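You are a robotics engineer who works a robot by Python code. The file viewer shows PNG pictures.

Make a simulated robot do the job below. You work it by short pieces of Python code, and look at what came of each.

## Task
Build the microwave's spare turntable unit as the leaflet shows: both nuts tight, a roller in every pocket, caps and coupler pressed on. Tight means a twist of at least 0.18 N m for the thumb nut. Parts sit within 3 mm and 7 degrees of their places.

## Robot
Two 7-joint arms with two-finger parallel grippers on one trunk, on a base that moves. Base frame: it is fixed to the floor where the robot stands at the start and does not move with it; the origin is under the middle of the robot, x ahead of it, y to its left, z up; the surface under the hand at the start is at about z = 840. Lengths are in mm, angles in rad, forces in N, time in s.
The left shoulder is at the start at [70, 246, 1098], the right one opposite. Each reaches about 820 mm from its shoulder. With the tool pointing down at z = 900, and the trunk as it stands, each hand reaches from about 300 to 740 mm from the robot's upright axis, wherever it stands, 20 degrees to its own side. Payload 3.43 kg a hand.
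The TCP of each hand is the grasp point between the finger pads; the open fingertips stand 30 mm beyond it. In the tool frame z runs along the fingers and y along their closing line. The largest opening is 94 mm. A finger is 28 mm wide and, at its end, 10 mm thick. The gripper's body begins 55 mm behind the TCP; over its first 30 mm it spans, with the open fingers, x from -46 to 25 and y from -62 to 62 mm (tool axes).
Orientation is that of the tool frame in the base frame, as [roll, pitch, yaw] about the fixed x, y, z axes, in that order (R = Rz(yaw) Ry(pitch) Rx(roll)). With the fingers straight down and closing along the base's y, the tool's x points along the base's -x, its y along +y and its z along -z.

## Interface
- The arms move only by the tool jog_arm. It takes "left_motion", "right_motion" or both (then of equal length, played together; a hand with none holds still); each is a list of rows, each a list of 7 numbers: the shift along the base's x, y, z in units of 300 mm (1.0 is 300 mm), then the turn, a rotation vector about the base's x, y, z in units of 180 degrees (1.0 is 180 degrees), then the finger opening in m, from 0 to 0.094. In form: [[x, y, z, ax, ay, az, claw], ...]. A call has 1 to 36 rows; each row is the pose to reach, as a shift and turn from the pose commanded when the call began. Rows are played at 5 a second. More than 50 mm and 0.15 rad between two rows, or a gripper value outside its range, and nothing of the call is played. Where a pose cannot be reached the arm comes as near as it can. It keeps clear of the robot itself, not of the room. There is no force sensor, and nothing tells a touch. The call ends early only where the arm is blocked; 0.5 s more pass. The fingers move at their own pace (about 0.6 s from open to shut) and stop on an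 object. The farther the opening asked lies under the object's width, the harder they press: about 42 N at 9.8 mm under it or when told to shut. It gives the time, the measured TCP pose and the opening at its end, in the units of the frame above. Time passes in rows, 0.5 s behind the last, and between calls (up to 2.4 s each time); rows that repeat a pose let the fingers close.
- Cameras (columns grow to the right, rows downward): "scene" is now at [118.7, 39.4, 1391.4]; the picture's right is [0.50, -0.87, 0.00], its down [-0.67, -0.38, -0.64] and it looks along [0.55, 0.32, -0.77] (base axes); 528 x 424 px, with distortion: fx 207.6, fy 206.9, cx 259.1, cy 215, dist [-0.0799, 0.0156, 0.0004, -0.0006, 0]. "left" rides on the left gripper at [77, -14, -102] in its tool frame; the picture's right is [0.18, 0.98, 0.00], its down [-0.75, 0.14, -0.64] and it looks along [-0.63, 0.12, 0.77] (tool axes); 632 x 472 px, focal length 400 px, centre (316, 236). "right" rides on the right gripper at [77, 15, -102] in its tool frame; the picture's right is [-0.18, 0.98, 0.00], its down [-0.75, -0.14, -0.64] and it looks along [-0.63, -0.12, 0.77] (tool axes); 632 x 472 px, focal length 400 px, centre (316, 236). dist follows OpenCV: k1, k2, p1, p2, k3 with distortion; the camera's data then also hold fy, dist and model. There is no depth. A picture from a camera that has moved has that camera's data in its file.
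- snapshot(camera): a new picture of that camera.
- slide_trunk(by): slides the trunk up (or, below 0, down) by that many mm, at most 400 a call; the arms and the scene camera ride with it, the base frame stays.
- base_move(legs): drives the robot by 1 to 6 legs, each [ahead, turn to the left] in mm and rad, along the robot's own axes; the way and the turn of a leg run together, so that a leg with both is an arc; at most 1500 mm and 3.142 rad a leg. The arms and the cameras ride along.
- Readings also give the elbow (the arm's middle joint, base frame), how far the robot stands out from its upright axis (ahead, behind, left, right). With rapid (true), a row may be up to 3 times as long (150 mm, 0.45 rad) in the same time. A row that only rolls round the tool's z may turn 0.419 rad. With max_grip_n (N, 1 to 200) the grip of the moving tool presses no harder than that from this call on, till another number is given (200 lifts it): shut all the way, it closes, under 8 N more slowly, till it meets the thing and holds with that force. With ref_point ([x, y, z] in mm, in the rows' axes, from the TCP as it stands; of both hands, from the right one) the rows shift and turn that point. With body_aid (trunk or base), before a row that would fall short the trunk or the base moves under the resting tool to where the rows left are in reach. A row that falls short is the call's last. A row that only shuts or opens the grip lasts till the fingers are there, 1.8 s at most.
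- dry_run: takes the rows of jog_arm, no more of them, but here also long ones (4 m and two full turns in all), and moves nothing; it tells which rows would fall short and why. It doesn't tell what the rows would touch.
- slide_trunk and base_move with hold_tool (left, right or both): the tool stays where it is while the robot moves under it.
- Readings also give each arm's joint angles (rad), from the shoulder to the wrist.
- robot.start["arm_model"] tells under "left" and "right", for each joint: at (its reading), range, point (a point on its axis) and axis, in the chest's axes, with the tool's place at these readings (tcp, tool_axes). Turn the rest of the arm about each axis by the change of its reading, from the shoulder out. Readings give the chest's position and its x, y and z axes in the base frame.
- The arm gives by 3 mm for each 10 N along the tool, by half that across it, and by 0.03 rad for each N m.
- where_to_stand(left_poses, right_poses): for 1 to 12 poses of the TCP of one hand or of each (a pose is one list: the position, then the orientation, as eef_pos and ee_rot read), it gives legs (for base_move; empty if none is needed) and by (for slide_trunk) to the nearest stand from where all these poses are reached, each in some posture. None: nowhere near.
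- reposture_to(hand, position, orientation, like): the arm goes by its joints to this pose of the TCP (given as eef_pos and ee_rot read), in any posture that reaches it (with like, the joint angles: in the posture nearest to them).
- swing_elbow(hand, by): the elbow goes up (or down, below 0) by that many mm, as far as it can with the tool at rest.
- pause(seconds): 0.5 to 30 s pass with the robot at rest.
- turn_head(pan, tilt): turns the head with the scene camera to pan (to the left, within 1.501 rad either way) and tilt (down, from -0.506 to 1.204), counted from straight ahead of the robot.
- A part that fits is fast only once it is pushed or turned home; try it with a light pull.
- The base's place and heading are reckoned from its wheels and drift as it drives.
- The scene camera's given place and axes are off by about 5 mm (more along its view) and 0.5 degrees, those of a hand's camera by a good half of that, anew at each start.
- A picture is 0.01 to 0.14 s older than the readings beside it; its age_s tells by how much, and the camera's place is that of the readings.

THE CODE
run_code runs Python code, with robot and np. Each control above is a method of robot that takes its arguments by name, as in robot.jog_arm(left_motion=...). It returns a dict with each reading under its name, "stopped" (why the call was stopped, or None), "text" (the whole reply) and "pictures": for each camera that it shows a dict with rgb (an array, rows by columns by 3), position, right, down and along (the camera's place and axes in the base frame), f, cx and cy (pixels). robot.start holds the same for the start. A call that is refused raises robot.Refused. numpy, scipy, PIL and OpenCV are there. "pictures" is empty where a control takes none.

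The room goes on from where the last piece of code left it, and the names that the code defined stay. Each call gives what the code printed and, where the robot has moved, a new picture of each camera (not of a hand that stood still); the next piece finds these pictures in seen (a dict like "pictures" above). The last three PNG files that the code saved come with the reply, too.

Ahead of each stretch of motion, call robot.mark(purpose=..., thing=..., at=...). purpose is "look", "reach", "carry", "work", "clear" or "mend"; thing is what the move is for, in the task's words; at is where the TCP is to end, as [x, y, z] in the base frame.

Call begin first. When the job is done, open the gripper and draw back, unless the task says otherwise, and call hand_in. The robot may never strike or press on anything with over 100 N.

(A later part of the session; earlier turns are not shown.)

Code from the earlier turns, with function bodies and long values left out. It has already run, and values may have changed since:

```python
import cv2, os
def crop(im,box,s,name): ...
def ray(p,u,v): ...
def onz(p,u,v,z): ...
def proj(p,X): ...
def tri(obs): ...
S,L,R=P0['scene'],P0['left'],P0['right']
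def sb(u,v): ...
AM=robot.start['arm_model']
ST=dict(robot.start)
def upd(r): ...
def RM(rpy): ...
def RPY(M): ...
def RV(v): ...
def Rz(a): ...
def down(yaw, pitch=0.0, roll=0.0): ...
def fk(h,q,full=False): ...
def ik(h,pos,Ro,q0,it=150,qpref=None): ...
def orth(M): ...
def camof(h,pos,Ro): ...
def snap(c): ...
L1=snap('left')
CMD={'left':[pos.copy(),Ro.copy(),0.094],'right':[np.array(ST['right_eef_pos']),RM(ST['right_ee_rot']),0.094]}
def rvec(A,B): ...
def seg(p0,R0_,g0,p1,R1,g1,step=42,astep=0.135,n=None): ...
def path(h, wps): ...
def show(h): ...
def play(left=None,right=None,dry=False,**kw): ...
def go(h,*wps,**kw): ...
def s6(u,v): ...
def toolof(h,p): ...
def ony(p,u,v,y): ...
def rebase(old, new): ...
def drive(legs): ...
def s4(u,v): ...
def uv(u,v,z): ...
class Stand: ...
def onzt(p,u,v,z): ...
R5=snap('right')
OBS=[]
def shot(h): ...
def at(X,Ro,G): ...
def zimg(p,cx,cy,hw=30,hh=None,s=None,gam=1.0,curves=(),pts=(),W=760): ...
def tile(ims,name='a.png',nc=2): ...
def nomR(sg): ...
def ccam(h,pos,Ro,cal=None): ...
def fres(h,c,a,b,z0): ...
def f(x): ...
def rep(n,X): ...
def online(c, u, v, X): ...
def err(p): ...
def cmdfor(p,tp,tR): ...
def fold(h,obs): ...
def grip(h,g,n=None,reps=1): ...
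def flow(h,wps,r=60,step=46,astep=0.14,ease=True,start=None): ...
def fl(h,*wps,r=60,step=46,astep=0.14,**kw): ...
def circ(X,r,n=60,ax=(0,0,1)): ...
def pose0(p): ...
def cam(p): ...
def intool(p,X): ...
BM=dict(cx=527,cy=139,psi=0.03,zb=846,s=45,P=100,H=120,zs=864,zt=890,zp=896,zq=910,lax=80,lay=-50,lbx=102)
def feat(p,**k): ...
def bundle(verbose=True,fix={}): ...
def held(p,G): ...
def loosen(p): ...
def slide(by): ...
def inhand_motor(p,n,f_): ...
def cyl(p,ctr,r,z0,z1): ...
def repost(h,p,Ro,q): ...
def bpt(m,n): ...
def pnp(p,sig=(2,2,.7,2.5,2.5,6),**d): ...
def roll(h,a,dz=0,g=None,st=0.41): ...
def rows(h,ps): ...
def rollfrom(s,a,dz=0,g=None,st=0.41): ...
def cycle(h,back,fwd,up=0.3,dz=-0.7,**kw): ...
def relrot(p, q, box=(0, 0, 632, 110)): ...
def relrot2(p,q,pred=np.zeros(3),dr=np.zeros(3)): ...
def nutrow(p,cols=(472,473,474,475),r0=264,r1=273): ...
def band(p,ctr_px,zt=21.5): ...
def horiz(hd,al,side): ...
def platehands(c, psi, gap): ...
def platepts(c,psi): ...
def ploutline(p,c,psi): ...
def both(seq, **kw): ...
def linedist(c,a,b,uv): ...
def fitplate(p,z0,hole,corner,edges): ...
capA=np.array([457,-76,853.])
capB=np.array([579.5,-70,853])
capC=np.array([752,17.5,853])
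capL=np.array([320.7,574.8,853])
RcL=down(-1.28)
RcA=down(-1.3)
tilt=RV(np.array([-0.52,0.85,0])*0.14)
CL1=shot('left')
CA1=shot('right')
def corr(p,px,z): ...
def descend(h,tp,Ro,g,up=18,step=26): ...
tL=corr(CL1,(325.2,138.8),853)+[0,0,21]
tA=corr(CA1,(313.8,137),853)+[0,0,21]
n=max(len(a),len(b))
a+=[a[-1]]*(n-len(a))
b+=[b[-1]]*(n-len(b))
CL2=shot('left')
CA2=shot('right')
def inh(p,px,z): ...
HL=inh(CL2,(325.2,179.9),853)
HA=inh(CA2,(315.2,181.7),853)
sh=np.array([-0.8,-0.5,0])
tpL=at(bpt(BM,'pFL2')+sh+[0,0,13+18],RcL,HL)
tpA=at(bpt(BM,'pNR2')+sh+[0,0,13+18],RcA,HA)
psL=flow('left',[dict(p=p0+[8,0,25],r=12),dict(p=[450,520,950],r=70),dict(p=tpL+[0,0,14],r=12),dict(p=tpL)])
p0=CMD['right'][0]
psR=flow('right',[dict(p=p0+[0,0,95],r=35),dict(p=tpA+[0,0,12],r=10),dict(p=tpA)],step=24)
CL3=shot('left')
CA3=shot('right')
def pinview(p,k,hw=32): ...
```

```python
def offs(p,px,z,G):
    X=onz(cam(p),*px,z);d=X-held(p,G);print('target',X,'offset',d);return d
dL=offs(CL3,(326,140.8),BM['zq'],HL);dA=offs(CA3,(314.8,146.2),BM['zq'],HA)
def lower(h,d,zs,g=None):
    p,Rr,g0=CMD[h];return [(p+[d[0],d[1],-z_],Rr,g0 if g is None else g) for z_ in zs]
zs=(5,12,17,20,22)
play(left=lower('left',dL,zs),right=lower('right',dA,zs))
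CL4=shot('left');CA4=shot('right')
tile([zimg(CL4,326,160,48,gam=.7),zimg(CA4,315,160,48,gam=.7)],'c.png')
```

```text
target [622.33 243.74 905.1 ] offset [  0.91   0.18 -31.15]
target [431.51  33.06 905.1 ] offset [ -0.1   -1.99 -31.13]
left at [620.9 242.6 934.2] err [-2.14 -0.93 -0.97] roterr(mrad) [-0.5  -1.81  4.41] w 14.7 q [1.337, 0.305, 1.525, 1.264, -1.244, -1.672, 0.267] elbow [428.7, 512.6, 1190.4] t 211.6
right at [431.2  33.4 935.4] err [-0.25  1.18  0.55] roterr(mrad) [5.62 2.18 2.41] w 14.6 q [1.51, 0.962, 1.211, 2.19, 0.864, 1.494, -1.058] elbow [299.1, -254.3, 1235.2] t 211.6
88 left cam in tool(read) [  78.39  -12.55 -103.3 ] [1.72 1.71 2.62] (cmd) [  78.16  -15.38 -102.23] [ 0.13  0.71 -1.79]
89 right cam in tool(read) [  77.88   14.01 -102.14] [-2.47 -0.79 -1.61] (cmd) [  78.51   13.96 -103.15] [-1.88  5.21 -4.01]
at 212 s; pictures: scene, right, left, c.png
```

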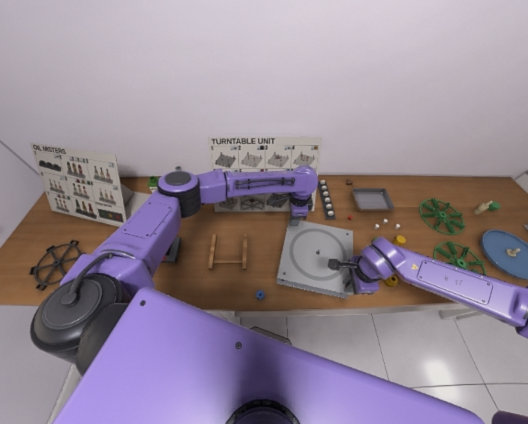

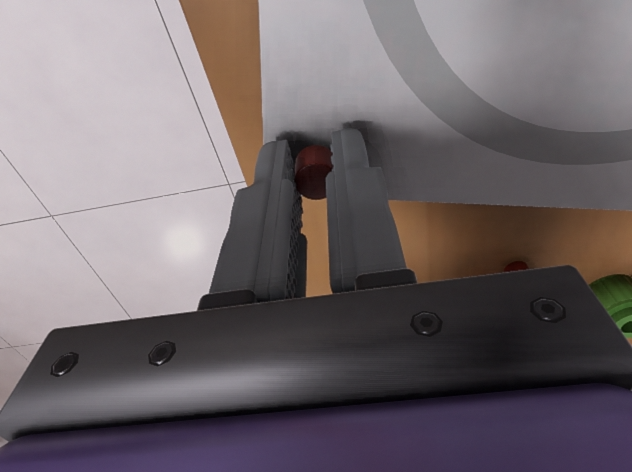

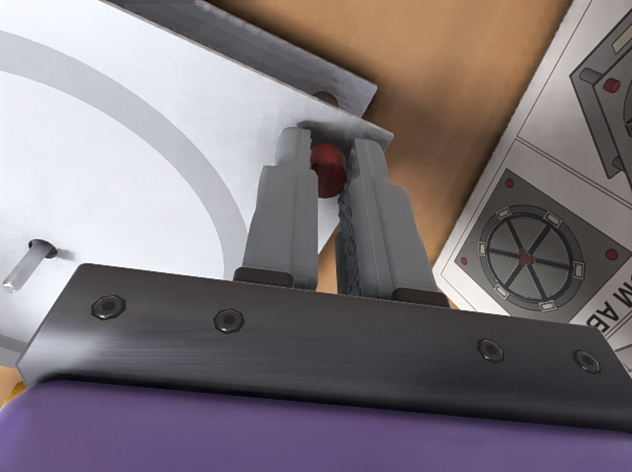

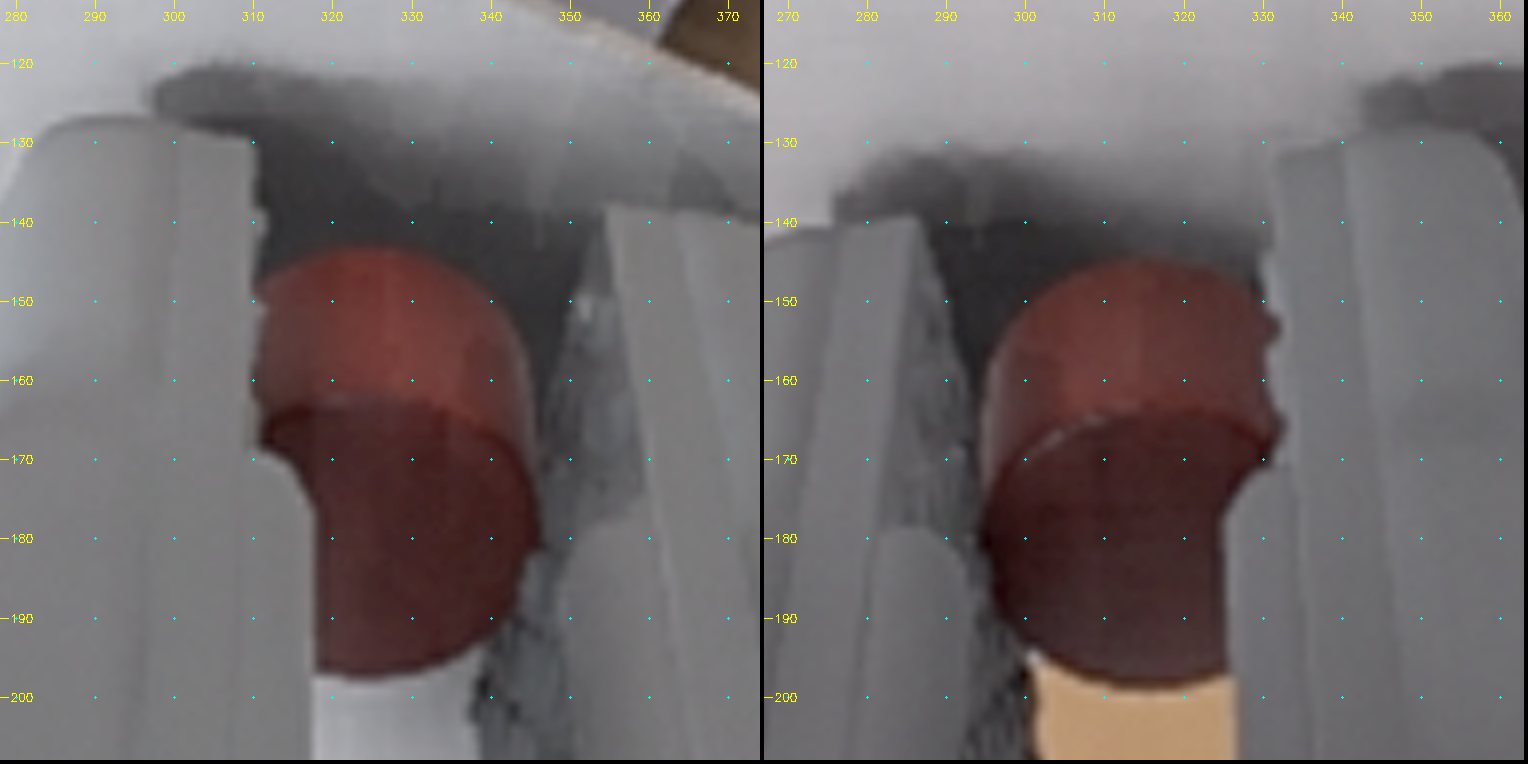

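```python
robot.mark(purpose='work',thing='cap',at=(CMD['left'][0]-[0,0,7]).tolist())
zs=(3,6,9,12,14.5,14.5)
play(left=lower('left',[0,0],zs),right=lower('right',[0,0],zs))
CL5=shot('left');CA5=shot('right')
for p in(CL5,CA5):print('z by camera',toolof(p['h'],p)[0][2],'reading',p['rp'][2],'seat would be',BM['zp']+2+13+21)
tile([zimg(CL5,326,160,48,gam=.7),zimg(CA5,315,160,48,gam=.7)],'c.png')
```

```text
left at [621.3 243.4 931.6] err [-1.74 -0.13 10.93] roterr(mrad) [-1.35 -9.38  3.42] w 14.7 q [1.339, 0.298, 1.518, 1.251, -1.251, -1.66, 0.258] elbow [430.0, 510.2, 1184.4] t 212.9
right at [430.8  32.7 932.4] err [-0.65  0.48 12.05] roterr(mrad) [ 3.54 -8.97  1.4 ] w 14.6 q [1.504, 0.958, 1.213, 2.183, 0.855, 1.491, -1.056] elbow [294.0, -252.6, 1228.6] t 212.9
90 left cam in tool(read) [  78.22  -12.39 -102.22] [1.04 1.64 1.01] (cmd) [  78.95  -15.25 -112.73] [-7.55 -2.34 -2.42]
91 right cam in tool(read) [ 78.81  15.04 -99.88] [-1.57 -0.61 -2.27] (cmd) [  79.37   13.47 -112.15] [-11.16   0.39  -3.67]
z by camera 931.9911940695278 reading 931.6 seat would be 928.3268163301732
z by camera 930.4073364317674 reading 932.4 seat would be 928.3268163301732
at 213 s; pictures: scene, right, left, c.png
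```

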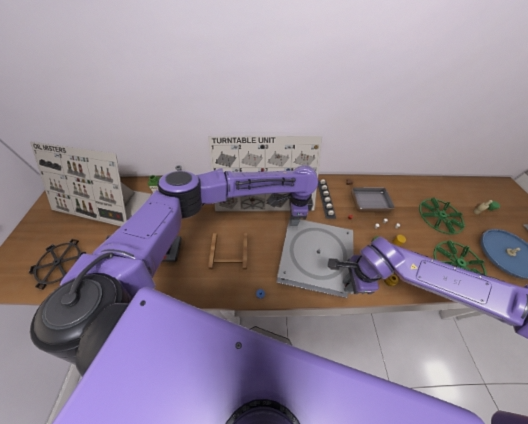

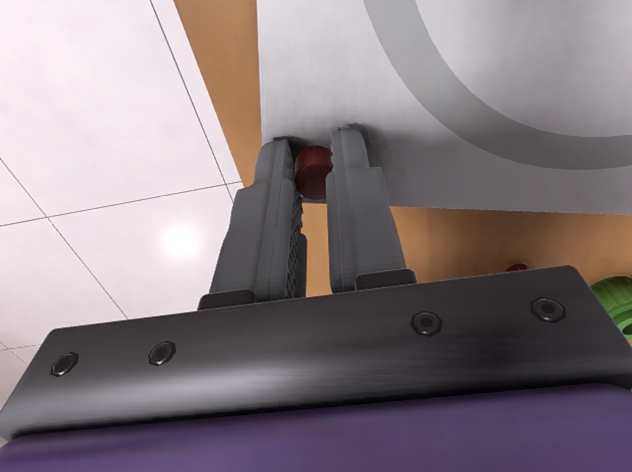

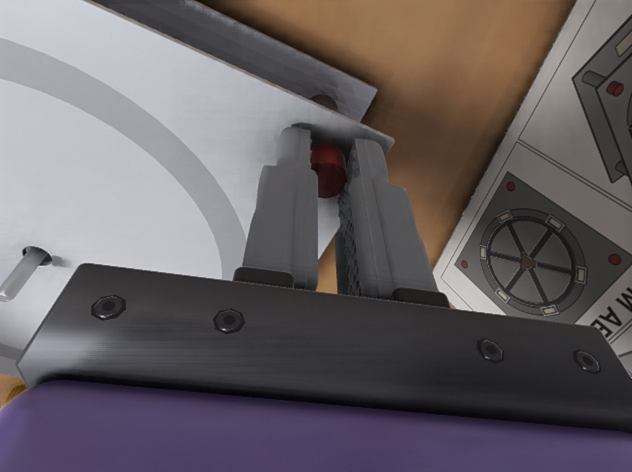

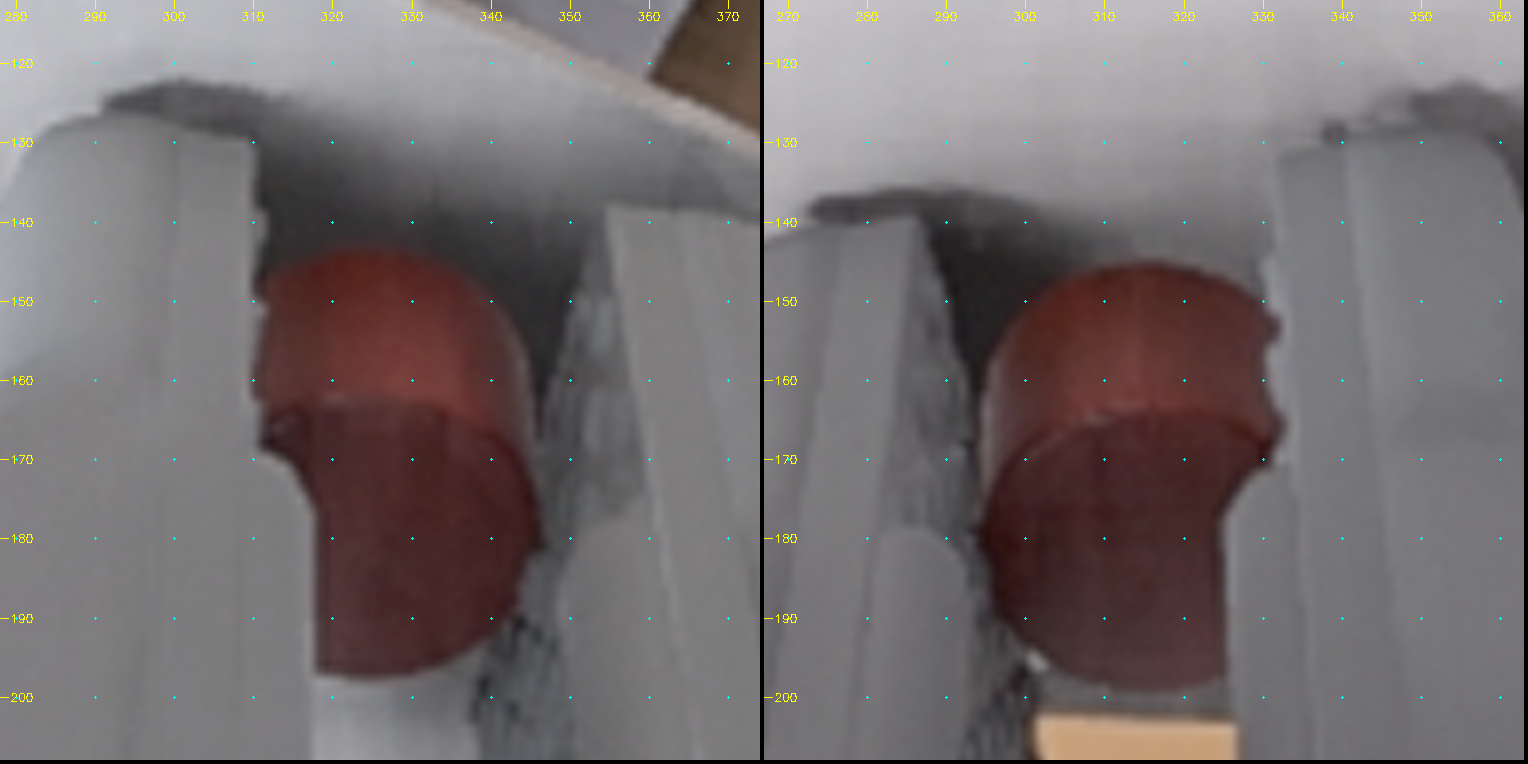

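```python
zs=(3,6,6)
play(left=lower('left',[0,0],zs),right=lower('right',[0,0],zs))
CL6=shot('left');CA6=shot('right')
for p in(CL6,CA6):print('z by camera',toolof(p['h'],p)[0][2],'reading',p['rp'][2])
tile([zimg(CL5,350,150,60,gam=.7),zimg(CL6,350,150,60,gam=.7),zimg(CA5,300,170,60,gam=.7),zimg(CA6,300,170,60,gam=.7)],'c.png')
```

```text
left at [621.2 243.4 931.4] err [-1.84 -0.13 16.73] roterr(mrad) [ -3.07 -14.08   3.45] w 14.7 q [1.339, 0.298, 1.517, 1.25, -1.255, -1.651, 0.253] elbow [430.0, 510.2, 1184.4] t 213.6
right at [430.5  34.1 927.3] err [-0.95  1.88 12.95] roterr(mrad) [  2.15 -11.44   1.41] w 14.8 q [1.497, 0.953, 1.208, 2.176, 0.85, 1.482, -1.051] elbow [297.8, -255.4, 1227.6] t 213.6
92 left cam in tool(read) [  77.06  -14.34 -102.03] [ 2.28  0.18 -0.6 ] (cmd) [  78.12  -17.69 -118.03] [-10.32  -6.81  -4.04]
93 right cam in tool(read) [  77.77   14.91 -101.01] [-1.22 -1.44 -1.68] (cmd) [  79.96   13.22 -114.05] [-12.81  -2.44  -3.08]
z by camera 931.6789683528496 reading 931.4
z by camera 926.5027270625369 reading 927.3
at 214 s; pictures: scene, right, c.png
```

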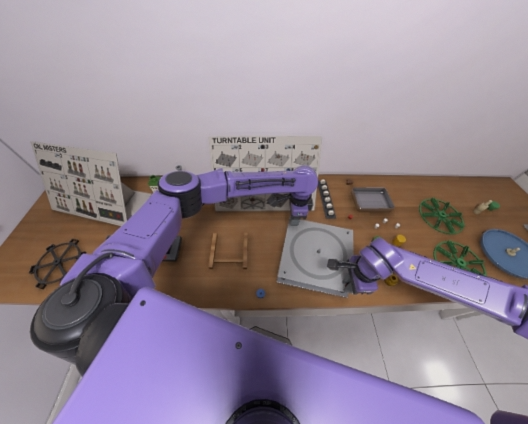

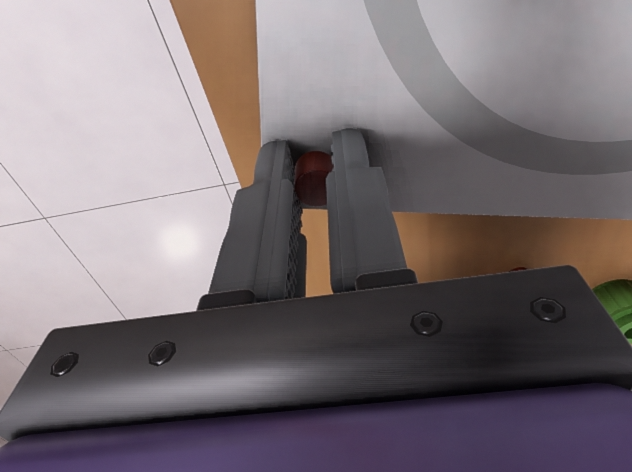

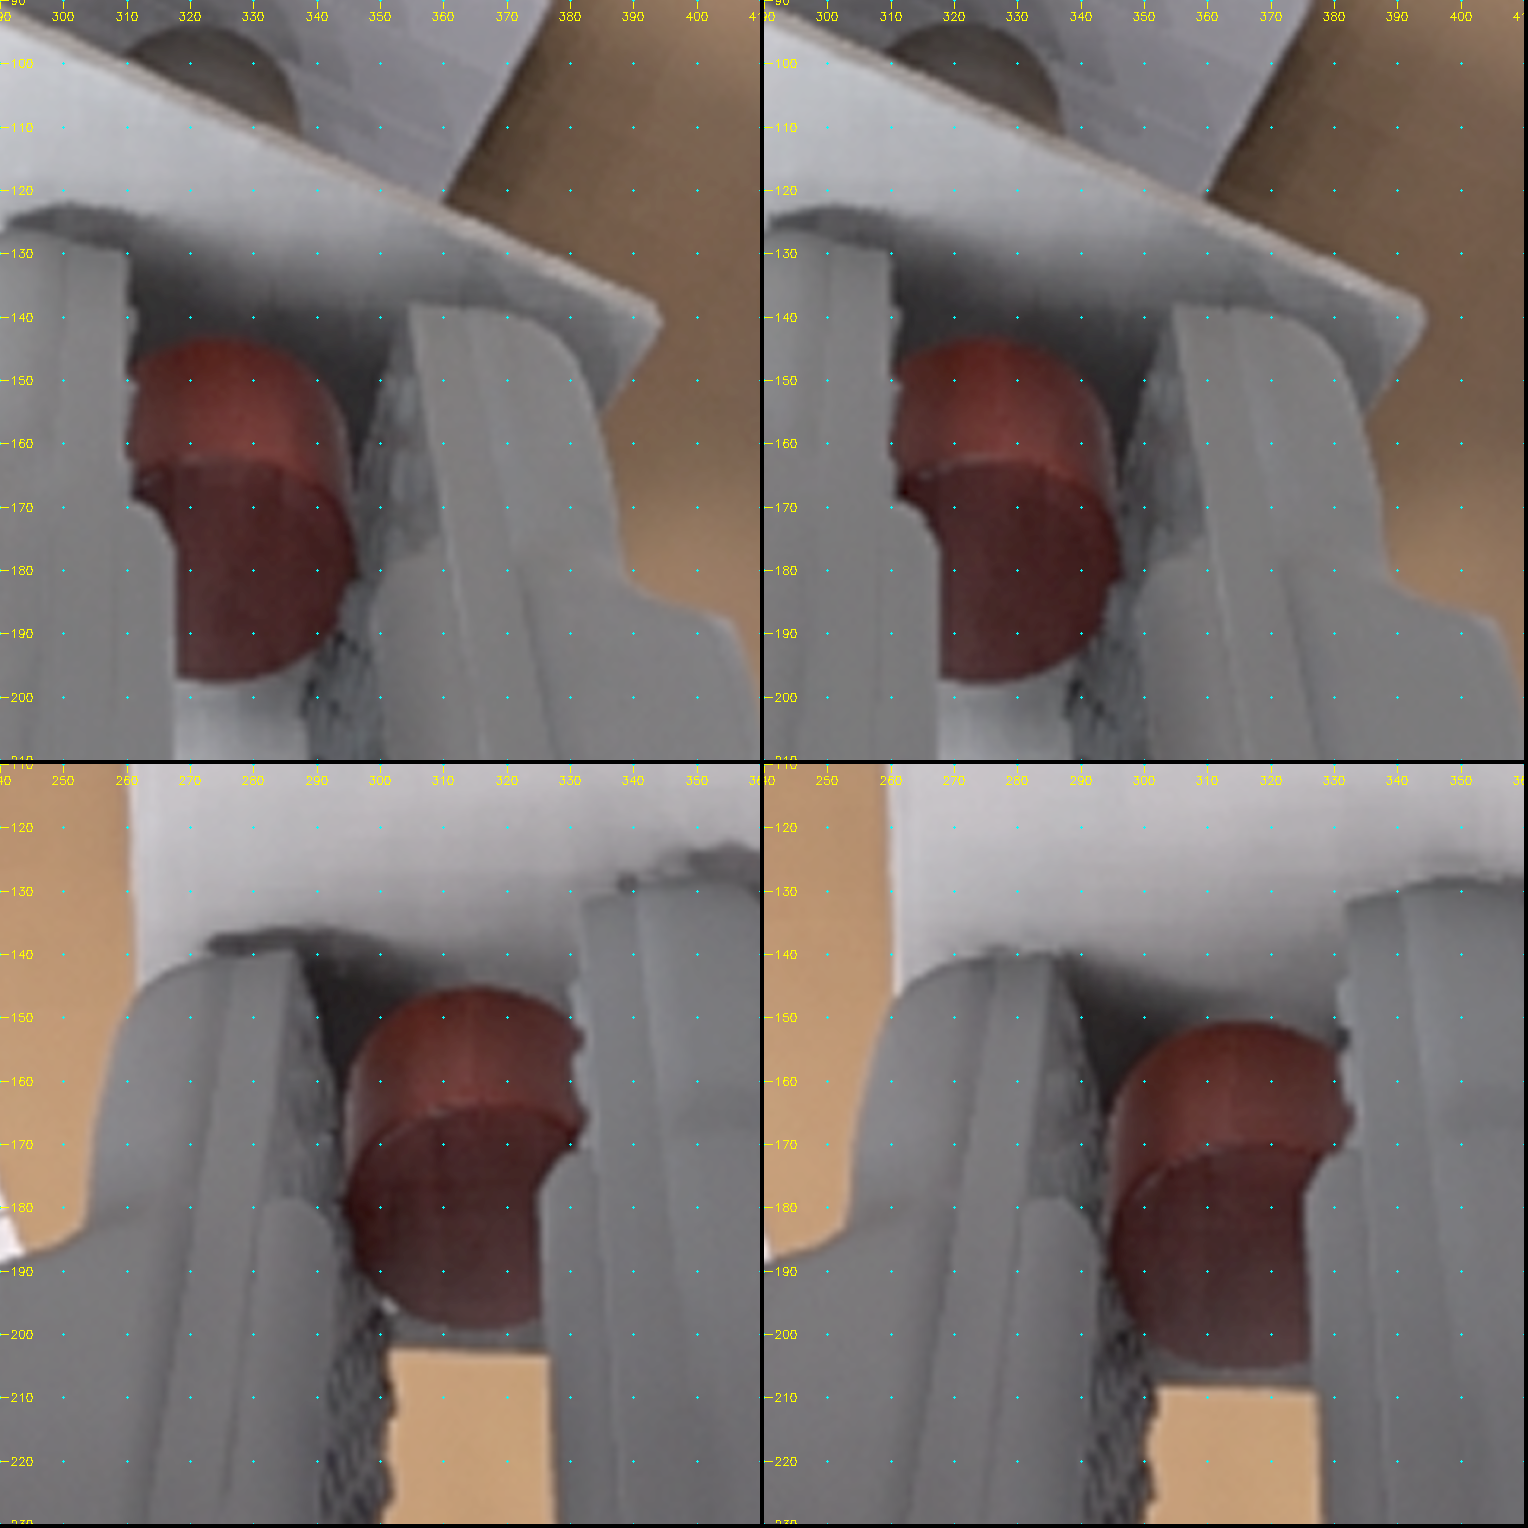

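```python
for h in CMD: print(h,CMD[h][0].round(1),RPY(CMD[h][1]).round(3),CMD[h][2])
print(ST.keys())
```

```text
left [623.  243.5 914.7] [3.14 0.   1.86] 0.0
right [431.5  32.2 914.4] [3.14 0.   1.84] 0.0
dict_keys(['stopped', 'text', 'clock', 'left_eef_pos', 'left_ee_rot', 'left_width', 'left_joint angles', 'left_elbow', 'right_eef_pos', 'right_ee_rot', 'right_width', 'right_joint angles', 'right_elbow', 'trunk travel left (down, up)', 'robot x, y, heading', 'stands out', 'chest position', 'chest axes', 'head pan, tilt', 'pictures', 'arm_model', "left joints allow a turn about the tool's z of", 'taken', "right joints allow a turn about the tool's z of"])
at 214 s; pictures: none, as the robot has not moved
```

```python
pl=shot('left');pr=shot('right');sc=snap('scene')
tile([pl['rgb'],pr['rgb'],cv2.resize(sc['rgb'],None,fx=1.15,fy=1.15)],'a.png',2)
print(ST['text'])
```

```text
94 left cam in tool(read) [  77.06  -14.34 -102.03] [ 2.28  0.18 -0.6 ] (cmd) [  78.12  -17.69 -118.03] [-10.32  -6.81  -4.04]
95 right cam in tool(read) [  77.77   14.91 -101.01] [-1.22 -1.44 -1.68] (cmd) [  79.96   13.22 -114.05] [-12.81  -2.44  -3.08]
clock: 0.0
left_eef_pos: [393.1, 396.5, 1114.4]
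left_ee_rot: [3.141, 0.001, -3.141]
left_width: 94.1
left_joint angles: [2.96, -0.293, -0.667, 1.906, 0.806, -1.534, -0.3]
left_elbow: [145.4, 179.8, 1375.3]
right_eef_pos: [525.1, -41.3, 1156.8]
right_ee_rot: [3.14, 0.001, 3.141]
right_width: 93.9
right_joint angles: [2.386, 0.155, 1.047, 1.145, 1.761, 2.018, -3.011]
right_elbow: [279.7, -267.4, 1299.9]
trunk travel left (down, up): [-678.0, 162.0]
robot x, y, heading: [-0.1, 1.6, -0.002]
stands out: [579.0, 272.0, 459.0, 345.0]
chest position: [0.1, -0.2, 1098.4]
chest axes: [[1.0, 0.0, -0.0001], [0.0, 1.0, -0.0001], [0.0001, 0.0001, 1.0]]
head pan, tilt: [0.522, 0.878]
at 214 s; pictures: a.png
```

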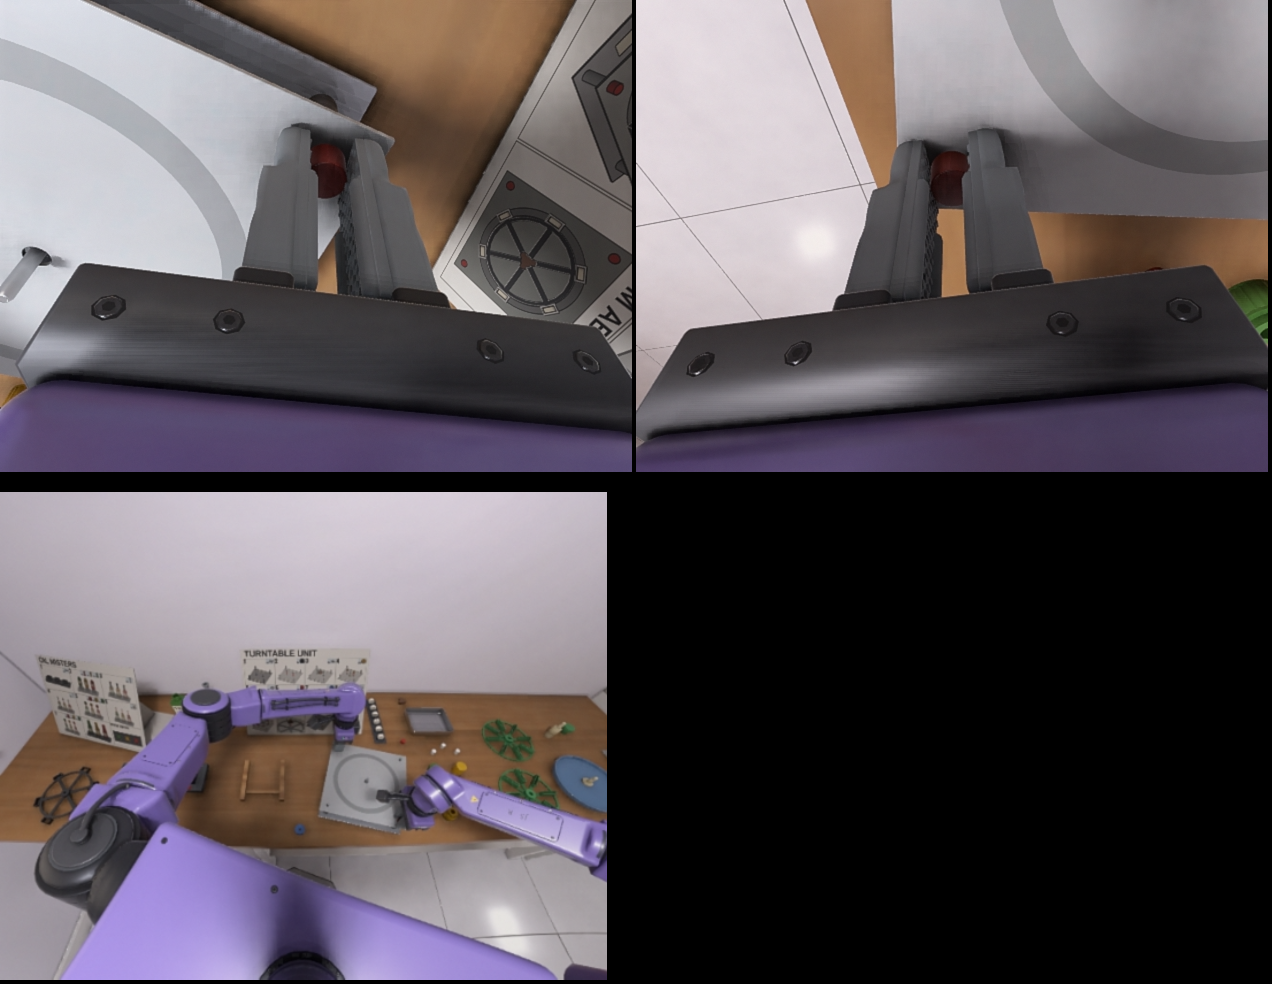

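```python
robot.mark(purpose='work',thing='caps (light pull to try them)',at=[623,243.5,938])
def zs(h,zl,g=None):
    p,Rr,g0=CMD[h];return [(np.array([p[0],p[1],z]),Rr,g0 if g is None else g) for z in zl]
play(left=zs('left',[923,930.5]),right=zs('right',[921,926.5]))
a0=shot('left');b0=shot('right')
play(left=zs('left',[930.5,934,938]),right=zs('right',[926.5,930,934]),max_grip_n=3)
a1=shot('left');b1=shot('right')
tile([zimg(a0,328,165,60,W=500),zimg(a1,328,165,60,W=500),zimg(b0,314,170,60,W=500),zimg(b1,314,170,60,W=500)],'a.png',2)
```

```text
left at [621.2 243.4 931.7] err [-1.84 -0.13  1.2 ] roterr(mrad) [-1.71  2.19  4.41] w 14.7 q [1.353, 0.304, 1.506, 1.265, -1.234, -1.66, 0.265] elbow [430.4, 510.2, 1186.6] t 214.5
right at [430.7  33.9 927.3] err [-0.75  1.68  0.8 ] roterr(mrad) [ 7.55 -4.73  3.39] w 14.4 q [1.506, 0.962, 1.206, 2.189, 0.859, 1.484, -1.052] elbow [294.2, -254.7, 1227.1] t 214.5
96 left cam in tool(read) [  77.8   -13.78 -100.64] [-2.36  1.15 -0.07] (cmd) [  78.24  -15.67 -101.8 ] [ 0.24  0.15 -4.47]
97 right cam in tool(read) [  78.23   15.02 -101.84] [ 0.77 -0.87 -1.1 ] (cmd) [  79.48   13.81 -103.2 ] [-5.82  5.14 -4.49]
left at [621.7 241.6 936.9] err [-1.34 -1.93 -1.1 ] roterr(mrad) [-0.17  0.57  4.41] w 15.8 q [1.347, 0.309, 1.529, 1.276, -1.236, -1.682, 0.279] elbow [430.8, 508.9, 1186.3] t 215.6
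right at [432.7  31.8 933. ] err [ 1.25 -0.42 -1.  ] roterr(mrad) [ 0.54  1.8  -0.59] w 15.5 q [1.52, 0.962, 1.208, 2.192, 0.867, 1.501, -1.058] elbow [296.8, -256.2, 1231.8] t 215.6
98 left cam in tool(read) [  77.67  -12.81 -101.39] [-1.7  -0.1  -0.06] (cmd) [  76.15  -14.94 -100.3 ] [-1.11 -0.1  -4.47]
99 right cam in tool(read) [  78.8    13.54 -101.24] [-0.59 -0.65 -0.73] (cmd) [  77.95   14.84 -100.3 ] [ 1.01  0.35 -0.14]
at 216 s; pictures: scene, right, left, a.png
```

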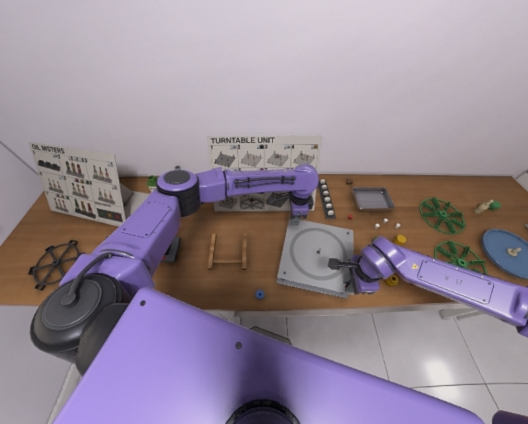

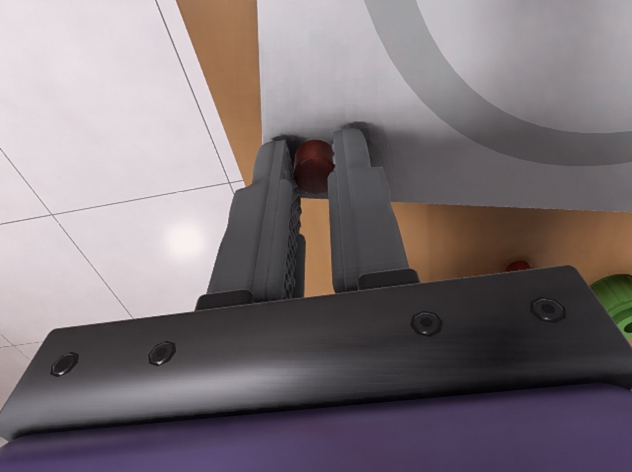

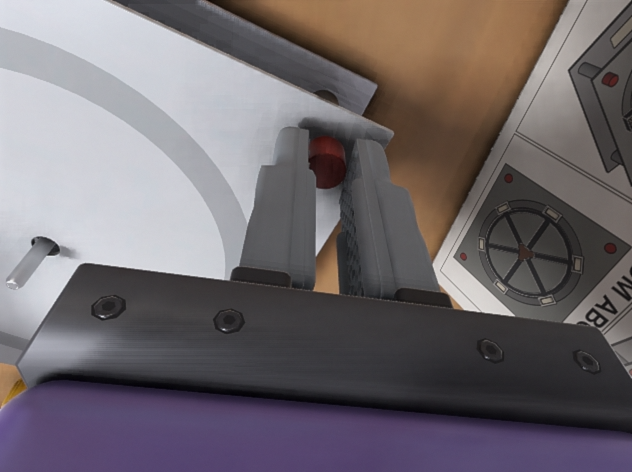

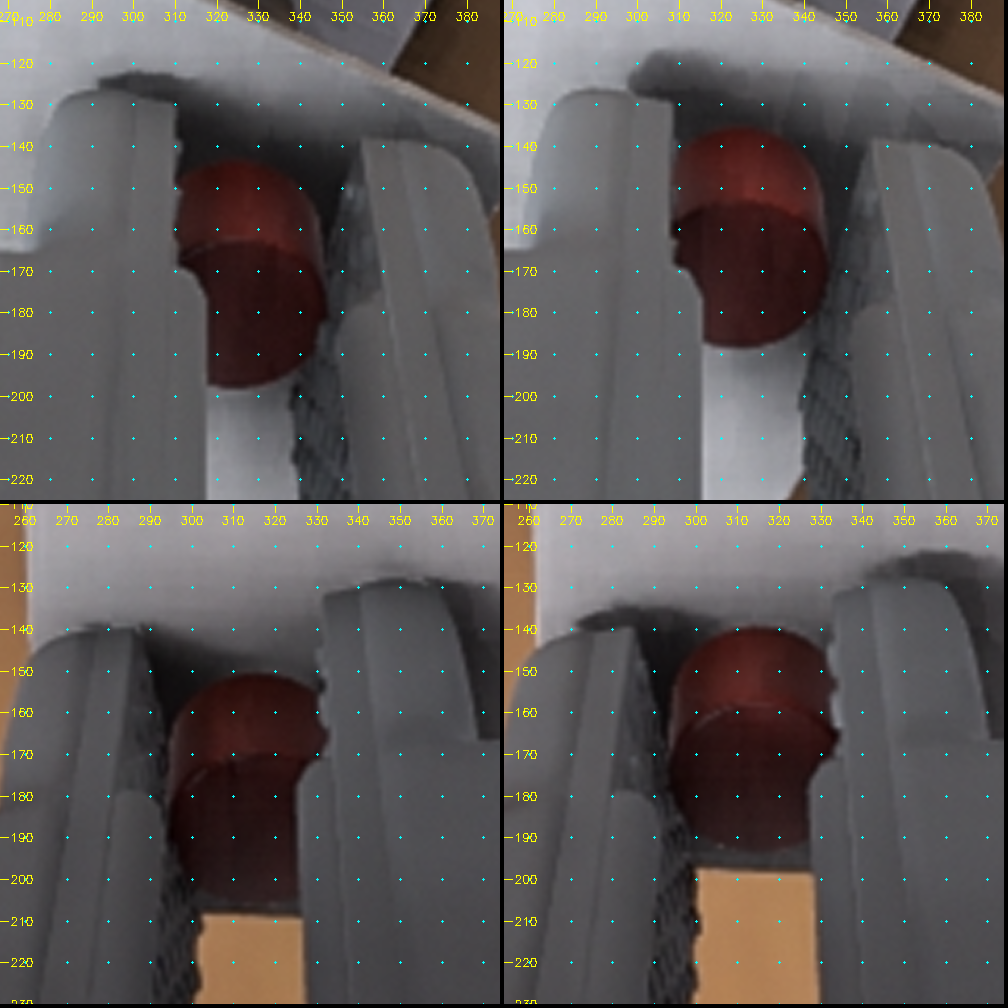

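```python
print(online(cam(a1),327,170.5,bpt(BM,'pFL2')),online(cam(b1),313.5,175.5,bpt(BM,'pNR2')))
print(onz(cam(a1),327,170.5,908.2),onz(cam(b1),313.5,175.5,908.2))
sc=snap('scene');print(sc['position'],sc['along'])
tile([zimg(sc,60,262,45,gam=.7,W=640),zimg(sc,365,225,60,gam=.7,W=640)],'a.png',2)
for i,p in enumerate(OBS):
    try:
        X=np.array([225,1060,850.]);d=(X-p['position'])@p['along'];u=proj(p,X)
        if d>0 and 0<u[0]<632 and 0<u[1]<472: print(i,p['h'],u,d)
    except Exception as e: pass
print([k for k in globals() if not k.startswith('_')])
```

```text
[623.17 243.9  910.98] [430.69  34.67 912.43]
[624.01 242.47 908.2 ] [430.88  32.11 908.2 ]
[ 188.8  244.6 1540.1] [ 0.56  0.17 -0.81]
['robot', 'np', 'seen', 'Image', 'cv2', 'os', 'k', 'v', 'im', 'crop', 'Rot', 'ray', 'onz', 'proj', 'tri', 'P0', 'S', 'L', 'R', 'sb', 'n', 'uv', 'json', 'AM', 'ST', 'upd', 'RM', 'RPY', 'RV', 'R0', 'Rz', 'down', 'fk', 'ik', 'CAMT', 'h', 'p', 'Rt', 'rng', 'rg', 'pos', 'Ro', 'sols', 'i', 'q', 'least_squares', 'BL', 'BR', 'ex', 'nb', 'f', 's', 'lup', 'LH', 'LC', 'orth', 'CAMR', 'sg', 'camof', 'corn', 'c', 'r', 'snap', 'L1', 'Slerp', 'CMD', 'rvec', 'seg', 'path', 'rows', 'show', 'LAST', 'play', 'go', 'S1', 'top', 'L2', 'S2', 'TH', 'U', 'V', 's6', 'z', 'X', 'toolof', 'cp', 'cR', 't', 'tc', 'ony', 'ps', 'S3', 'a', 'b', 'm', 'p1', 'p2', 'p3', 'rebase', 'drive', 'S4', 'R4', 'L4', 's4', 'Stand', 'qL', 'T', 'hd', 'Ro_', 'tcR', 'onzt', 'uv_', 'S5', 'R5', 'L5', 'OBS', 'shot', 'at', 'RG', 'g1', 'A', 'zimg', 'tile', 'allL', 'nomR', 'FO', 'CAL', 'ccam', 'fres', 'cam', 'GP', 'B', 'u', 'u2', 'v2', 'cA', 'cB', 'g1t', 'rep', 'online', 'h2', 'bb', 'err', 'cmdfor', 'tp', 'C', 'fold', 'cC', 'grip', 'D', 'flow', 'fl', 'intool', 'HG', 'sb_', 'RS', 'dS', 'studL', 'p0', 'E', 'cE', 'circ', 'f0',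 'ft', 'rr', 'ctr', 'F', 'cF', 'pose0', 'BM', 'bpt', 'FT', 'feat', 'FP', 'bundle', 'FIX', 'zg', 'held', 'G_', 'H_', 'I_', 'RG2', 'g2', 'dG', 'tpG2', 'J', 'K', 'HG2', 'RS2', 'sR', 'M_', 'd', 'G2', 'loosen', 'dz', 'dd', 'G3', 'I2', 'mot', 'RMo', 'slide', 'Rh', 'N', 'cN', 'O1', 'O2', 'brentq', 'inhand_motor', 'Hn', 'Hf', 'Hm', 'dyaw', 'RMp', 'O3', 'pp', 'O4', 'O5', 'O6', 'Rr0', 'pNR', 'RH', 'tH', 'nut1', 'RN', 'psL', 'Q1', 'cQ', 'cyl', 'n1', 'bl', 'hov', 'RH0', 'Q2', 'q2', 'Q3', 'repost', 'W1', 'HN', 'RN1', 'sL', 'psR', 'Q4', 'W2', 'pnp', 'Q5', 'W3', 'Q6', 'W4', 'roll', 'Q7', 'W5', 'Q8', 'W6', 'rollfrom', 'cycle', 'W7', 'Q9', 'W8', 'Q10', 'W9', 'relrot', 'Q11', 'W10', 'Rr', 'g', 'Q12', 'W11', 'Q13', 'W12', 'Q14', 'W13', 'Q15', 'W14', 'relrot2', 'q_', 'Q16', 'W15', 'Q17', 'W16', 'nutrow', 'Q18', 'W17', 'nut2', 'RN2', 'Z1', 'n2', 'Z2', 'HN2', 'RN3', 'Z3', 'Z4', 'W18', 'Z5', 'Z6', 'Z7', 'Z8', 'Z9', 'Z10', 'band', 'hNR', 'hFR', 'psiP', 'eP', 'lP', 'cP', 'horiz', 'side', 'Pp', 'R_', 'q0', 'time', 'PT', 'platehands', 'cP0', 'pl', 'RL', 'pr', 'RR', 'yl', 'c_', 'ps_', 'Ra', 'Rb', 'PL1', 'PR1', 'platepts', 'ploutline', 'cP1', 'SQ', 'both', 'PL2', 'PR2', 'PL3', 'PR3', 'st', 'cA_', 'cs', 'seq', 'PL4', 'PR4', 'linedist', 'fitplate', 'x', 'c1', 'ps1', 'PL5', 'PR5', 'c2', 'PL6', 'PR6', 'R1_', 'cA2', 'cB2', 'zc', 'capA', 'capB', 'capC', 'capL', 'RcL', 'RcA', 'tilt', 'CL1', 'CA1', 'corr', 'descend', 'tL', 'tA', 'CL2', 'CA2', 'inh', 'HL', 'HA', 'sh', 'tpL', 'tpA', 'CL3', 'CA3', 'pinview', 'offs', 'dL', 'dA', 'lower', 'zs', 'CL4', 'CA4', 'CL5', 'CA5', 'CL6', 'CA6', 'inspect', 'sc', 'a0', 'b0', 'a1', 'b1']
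at 216 s; pictures: a.png
```

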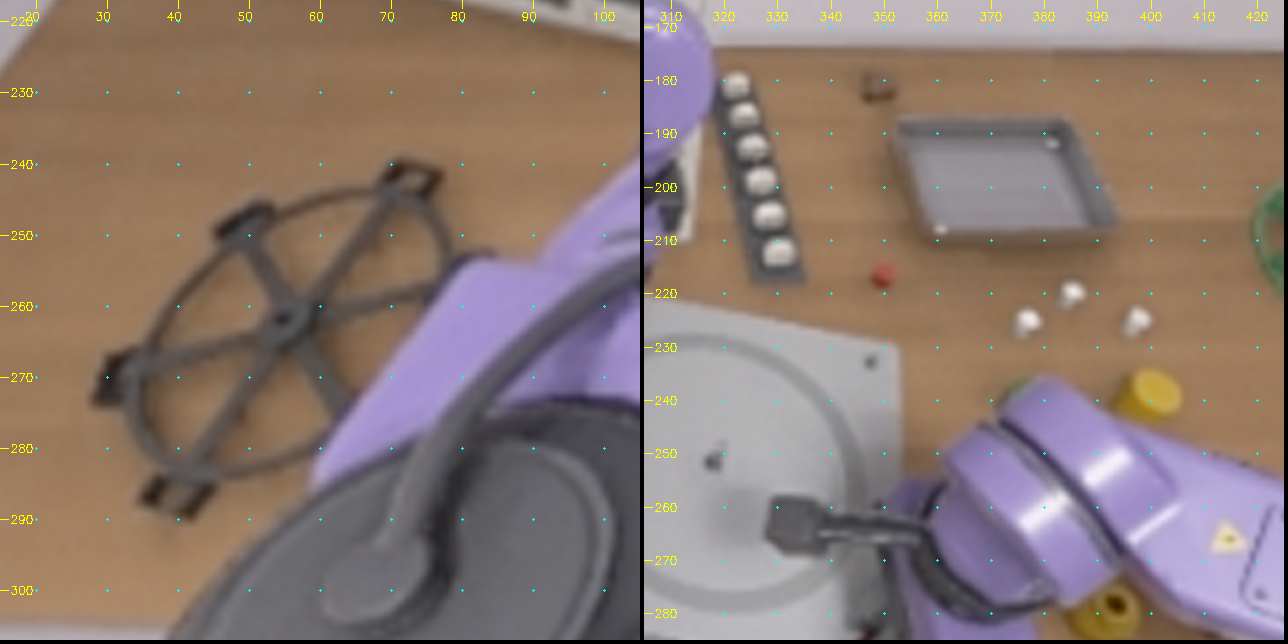

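```python
hub=onz(sc,55,261.7,850);print(hub)
for px in [(73,242.3),(49.5,247.5),(31,270),(40,286.5)]:
    X=onz(sc,*px,850);d=X-hub;print(X,np.hypot(*d[:2]),np.degrees(np.arctan2(d[1],d[0])))
print('capC',onz(sc,349.7,216.7,848),capC,capB)
for px in [(377,225),(385.5,220),(397.7,225),(400.5,239)]: print(onz(sc,*px,855))
for px in [(330.2,212),(328.5,205),(327,198.5),(325.5,192),(324,186),(322.5,180.5),(349,181.5)]: print(onz(sc,*px,856))
print(BM)
print(ST['chest position'],ST['left_joint angles'],ST['right_joint angles'],AM['left']['range'],AM['right']['range'])
```

```text
[ 233.65 1056.65  850.  ]
[ 321.61 1051.57  850.  ] 88.10908097267753 -3.3041952363839466
[ 272.61 1129.67  850.  ] 82.76698715493322 61.91535261862128
[ 178.18 1121.07  850.  ] 85.01492953030535 130.72933675593885
[ 143.29 1033.16  850.  ] 93.35915755000853 -165.4309855945252
capC [760.49  25.62 848.  ] [752.   17.5 853. ] [579.5 -70.  853. ]
[745.23 -82.72 855.  ]
[ 781.38 -118.75  855.  ]
[ 770.3  -167.64  855.  ]
[ 704.36 -172.92  855.  ]
[754.62 108.4  856.  ]
[789.97 118.9  856.  ]
[824.55 128.74 856.  ]
[860.87 139.02 856.  ]
[895.9  149.44 856.  ]
[929.35 159.96 856.  ]
[960.73  38.8  856.  ]
{'cx': np.float64(527.6430650340757), 'cy': np.float64(139.28001578336145), 'psi': np.float64(0.04591480739615379), 'zb': np.float64(846.7839983133848), 's': np.float64(45.010393163771305), 'P': np.float64(100.00891876339436), 'H': np.float64(119.99229474616922), 'zs': np.float64(864.3319208795625), 'zt': np.float64(889.5992193043571), 'zp': np.float64(892.3268163301732), 'zq': np.float64(905.1020124765296), 'lax': np.float64(78.96250690533073), 'lay': np.float64(-50.17535804428943), 'lbx': np.float64(101.22826979083779), 'zh': 922.1}
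[65.8, 226.4, 1251.7] [1.347, 0.309, 1.529, 1.276, -1.236, -1.682, 0.279] [1.52, 0.962, 1.208, 2.192, 0.867, 1.501, -1.058] [[-1.15192, 2.96706], [-0.40143, 2.56563], [-2.56563, 2.56563], [0.03491, 2.51327], [-2.86234, 2.86234], [-2.86234, 2.86234], [-3.00197, 3.00197]] [[-1.15192, 2.96706], [-0.40143, 2.56563], [-2.56563, 2.56563], [0.03491, 2.51327], [-2.86234, 2.86234], [-2.86234, 2.86234], [-3.00197, 3.00197]]
at 216 s; pictures: none, as the robot has not moved
```

```python
X=np.array([800,120,856.])
c=[]
for nm,p in list(enumerate(OBS))+[(k,globals()[k]) for k in ['R','L','L1','L2','R4','L4','R5','L5']]:
    try:
        d=(X-p['position'])@p['along'];u=proj(p,X)
        if d>0 and -60<u[0]<700 and -40<u[1]<330: print(nm,u,round(d));c.append((nm,p,u,d))
    except Exception as e: pass
tile([zimg(p,*u,90,gam=.8,W=500) for nm,p,u,d in sorted(c,key=lambda x:x[3])[:6]],'a.png',3)
```

```text
1 [326.81 161.18] 589
6 [286.12 320.97] 458
7 [289.85 309.53] 413
13 [394.62 296.58] 397
14 [393.52 307.38] 391
15 [393.42 316.51] 386
29 [292.85 296.01] 506
31 [292.82 295.24] 506
33 [292.86 295.33] 506
35 [292.92 295.4 ] 506
37 [293.48 293.21] 506
38 [293.54 293.41] 506
40 [293.38 293.54] 506
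42 [293.31 293.31] 506
44 [293.36 293.31] 506
46 [293.42 293.23] 506
48 [293.44 293.2 ] 506
50 [293.28 293.23] 506
52 [293.33 293.23] 506
54 [293.41 293.17] 506
56 [293.45 293.17] 506
58 [293.3  293.15] 506
63 [293.33 293.2 ] 506
R [476.82 224.97] 514
L [ 64.65 304.99] 552
L1 [72.99 34.93] 402
R5 [326.81 161.18] 589
at 216 s; pictures: a.png
```

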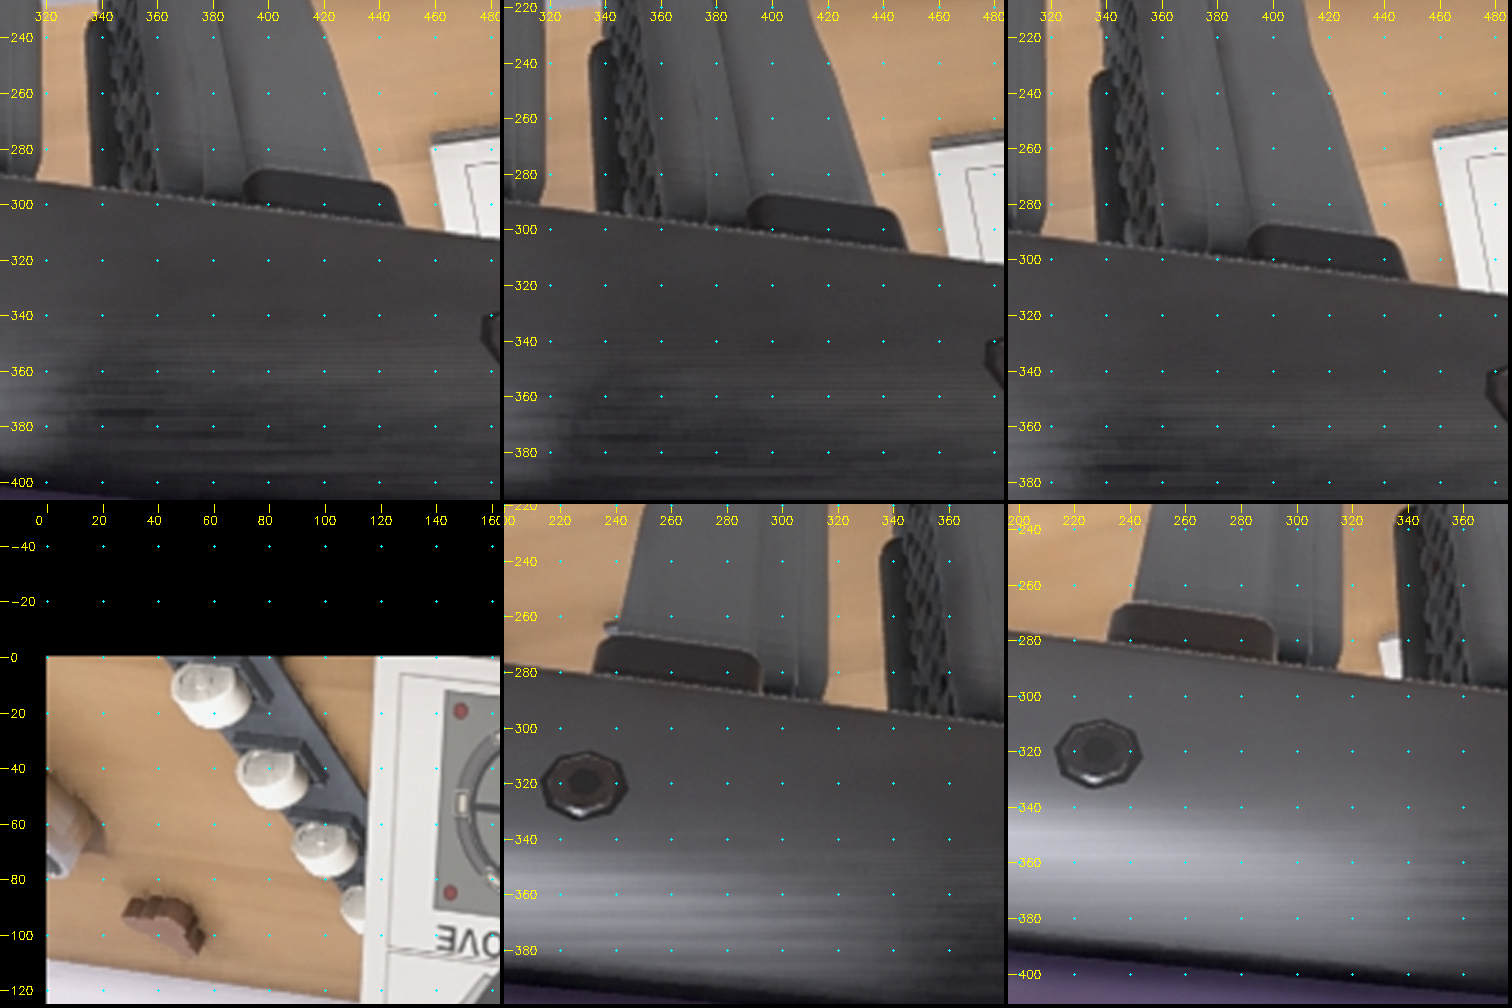

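```python
tile([zimg(L1,75,55,60,gam=1.0,W=740),zimg(R5,326,161,55,gam=1.0,W=740),zimg(R,476,225,60,W=740),zimg(a1,530,245,75,W=740)],'a.png',2)
print(L1['position'],R5['position'],R['position'])
```

```text
[ 423.1  329.  1133.3] [ 511.1  175.1 1378.1] [ 447.9  -24.1 1258.6]
at 216 s; pictures: a.png
```

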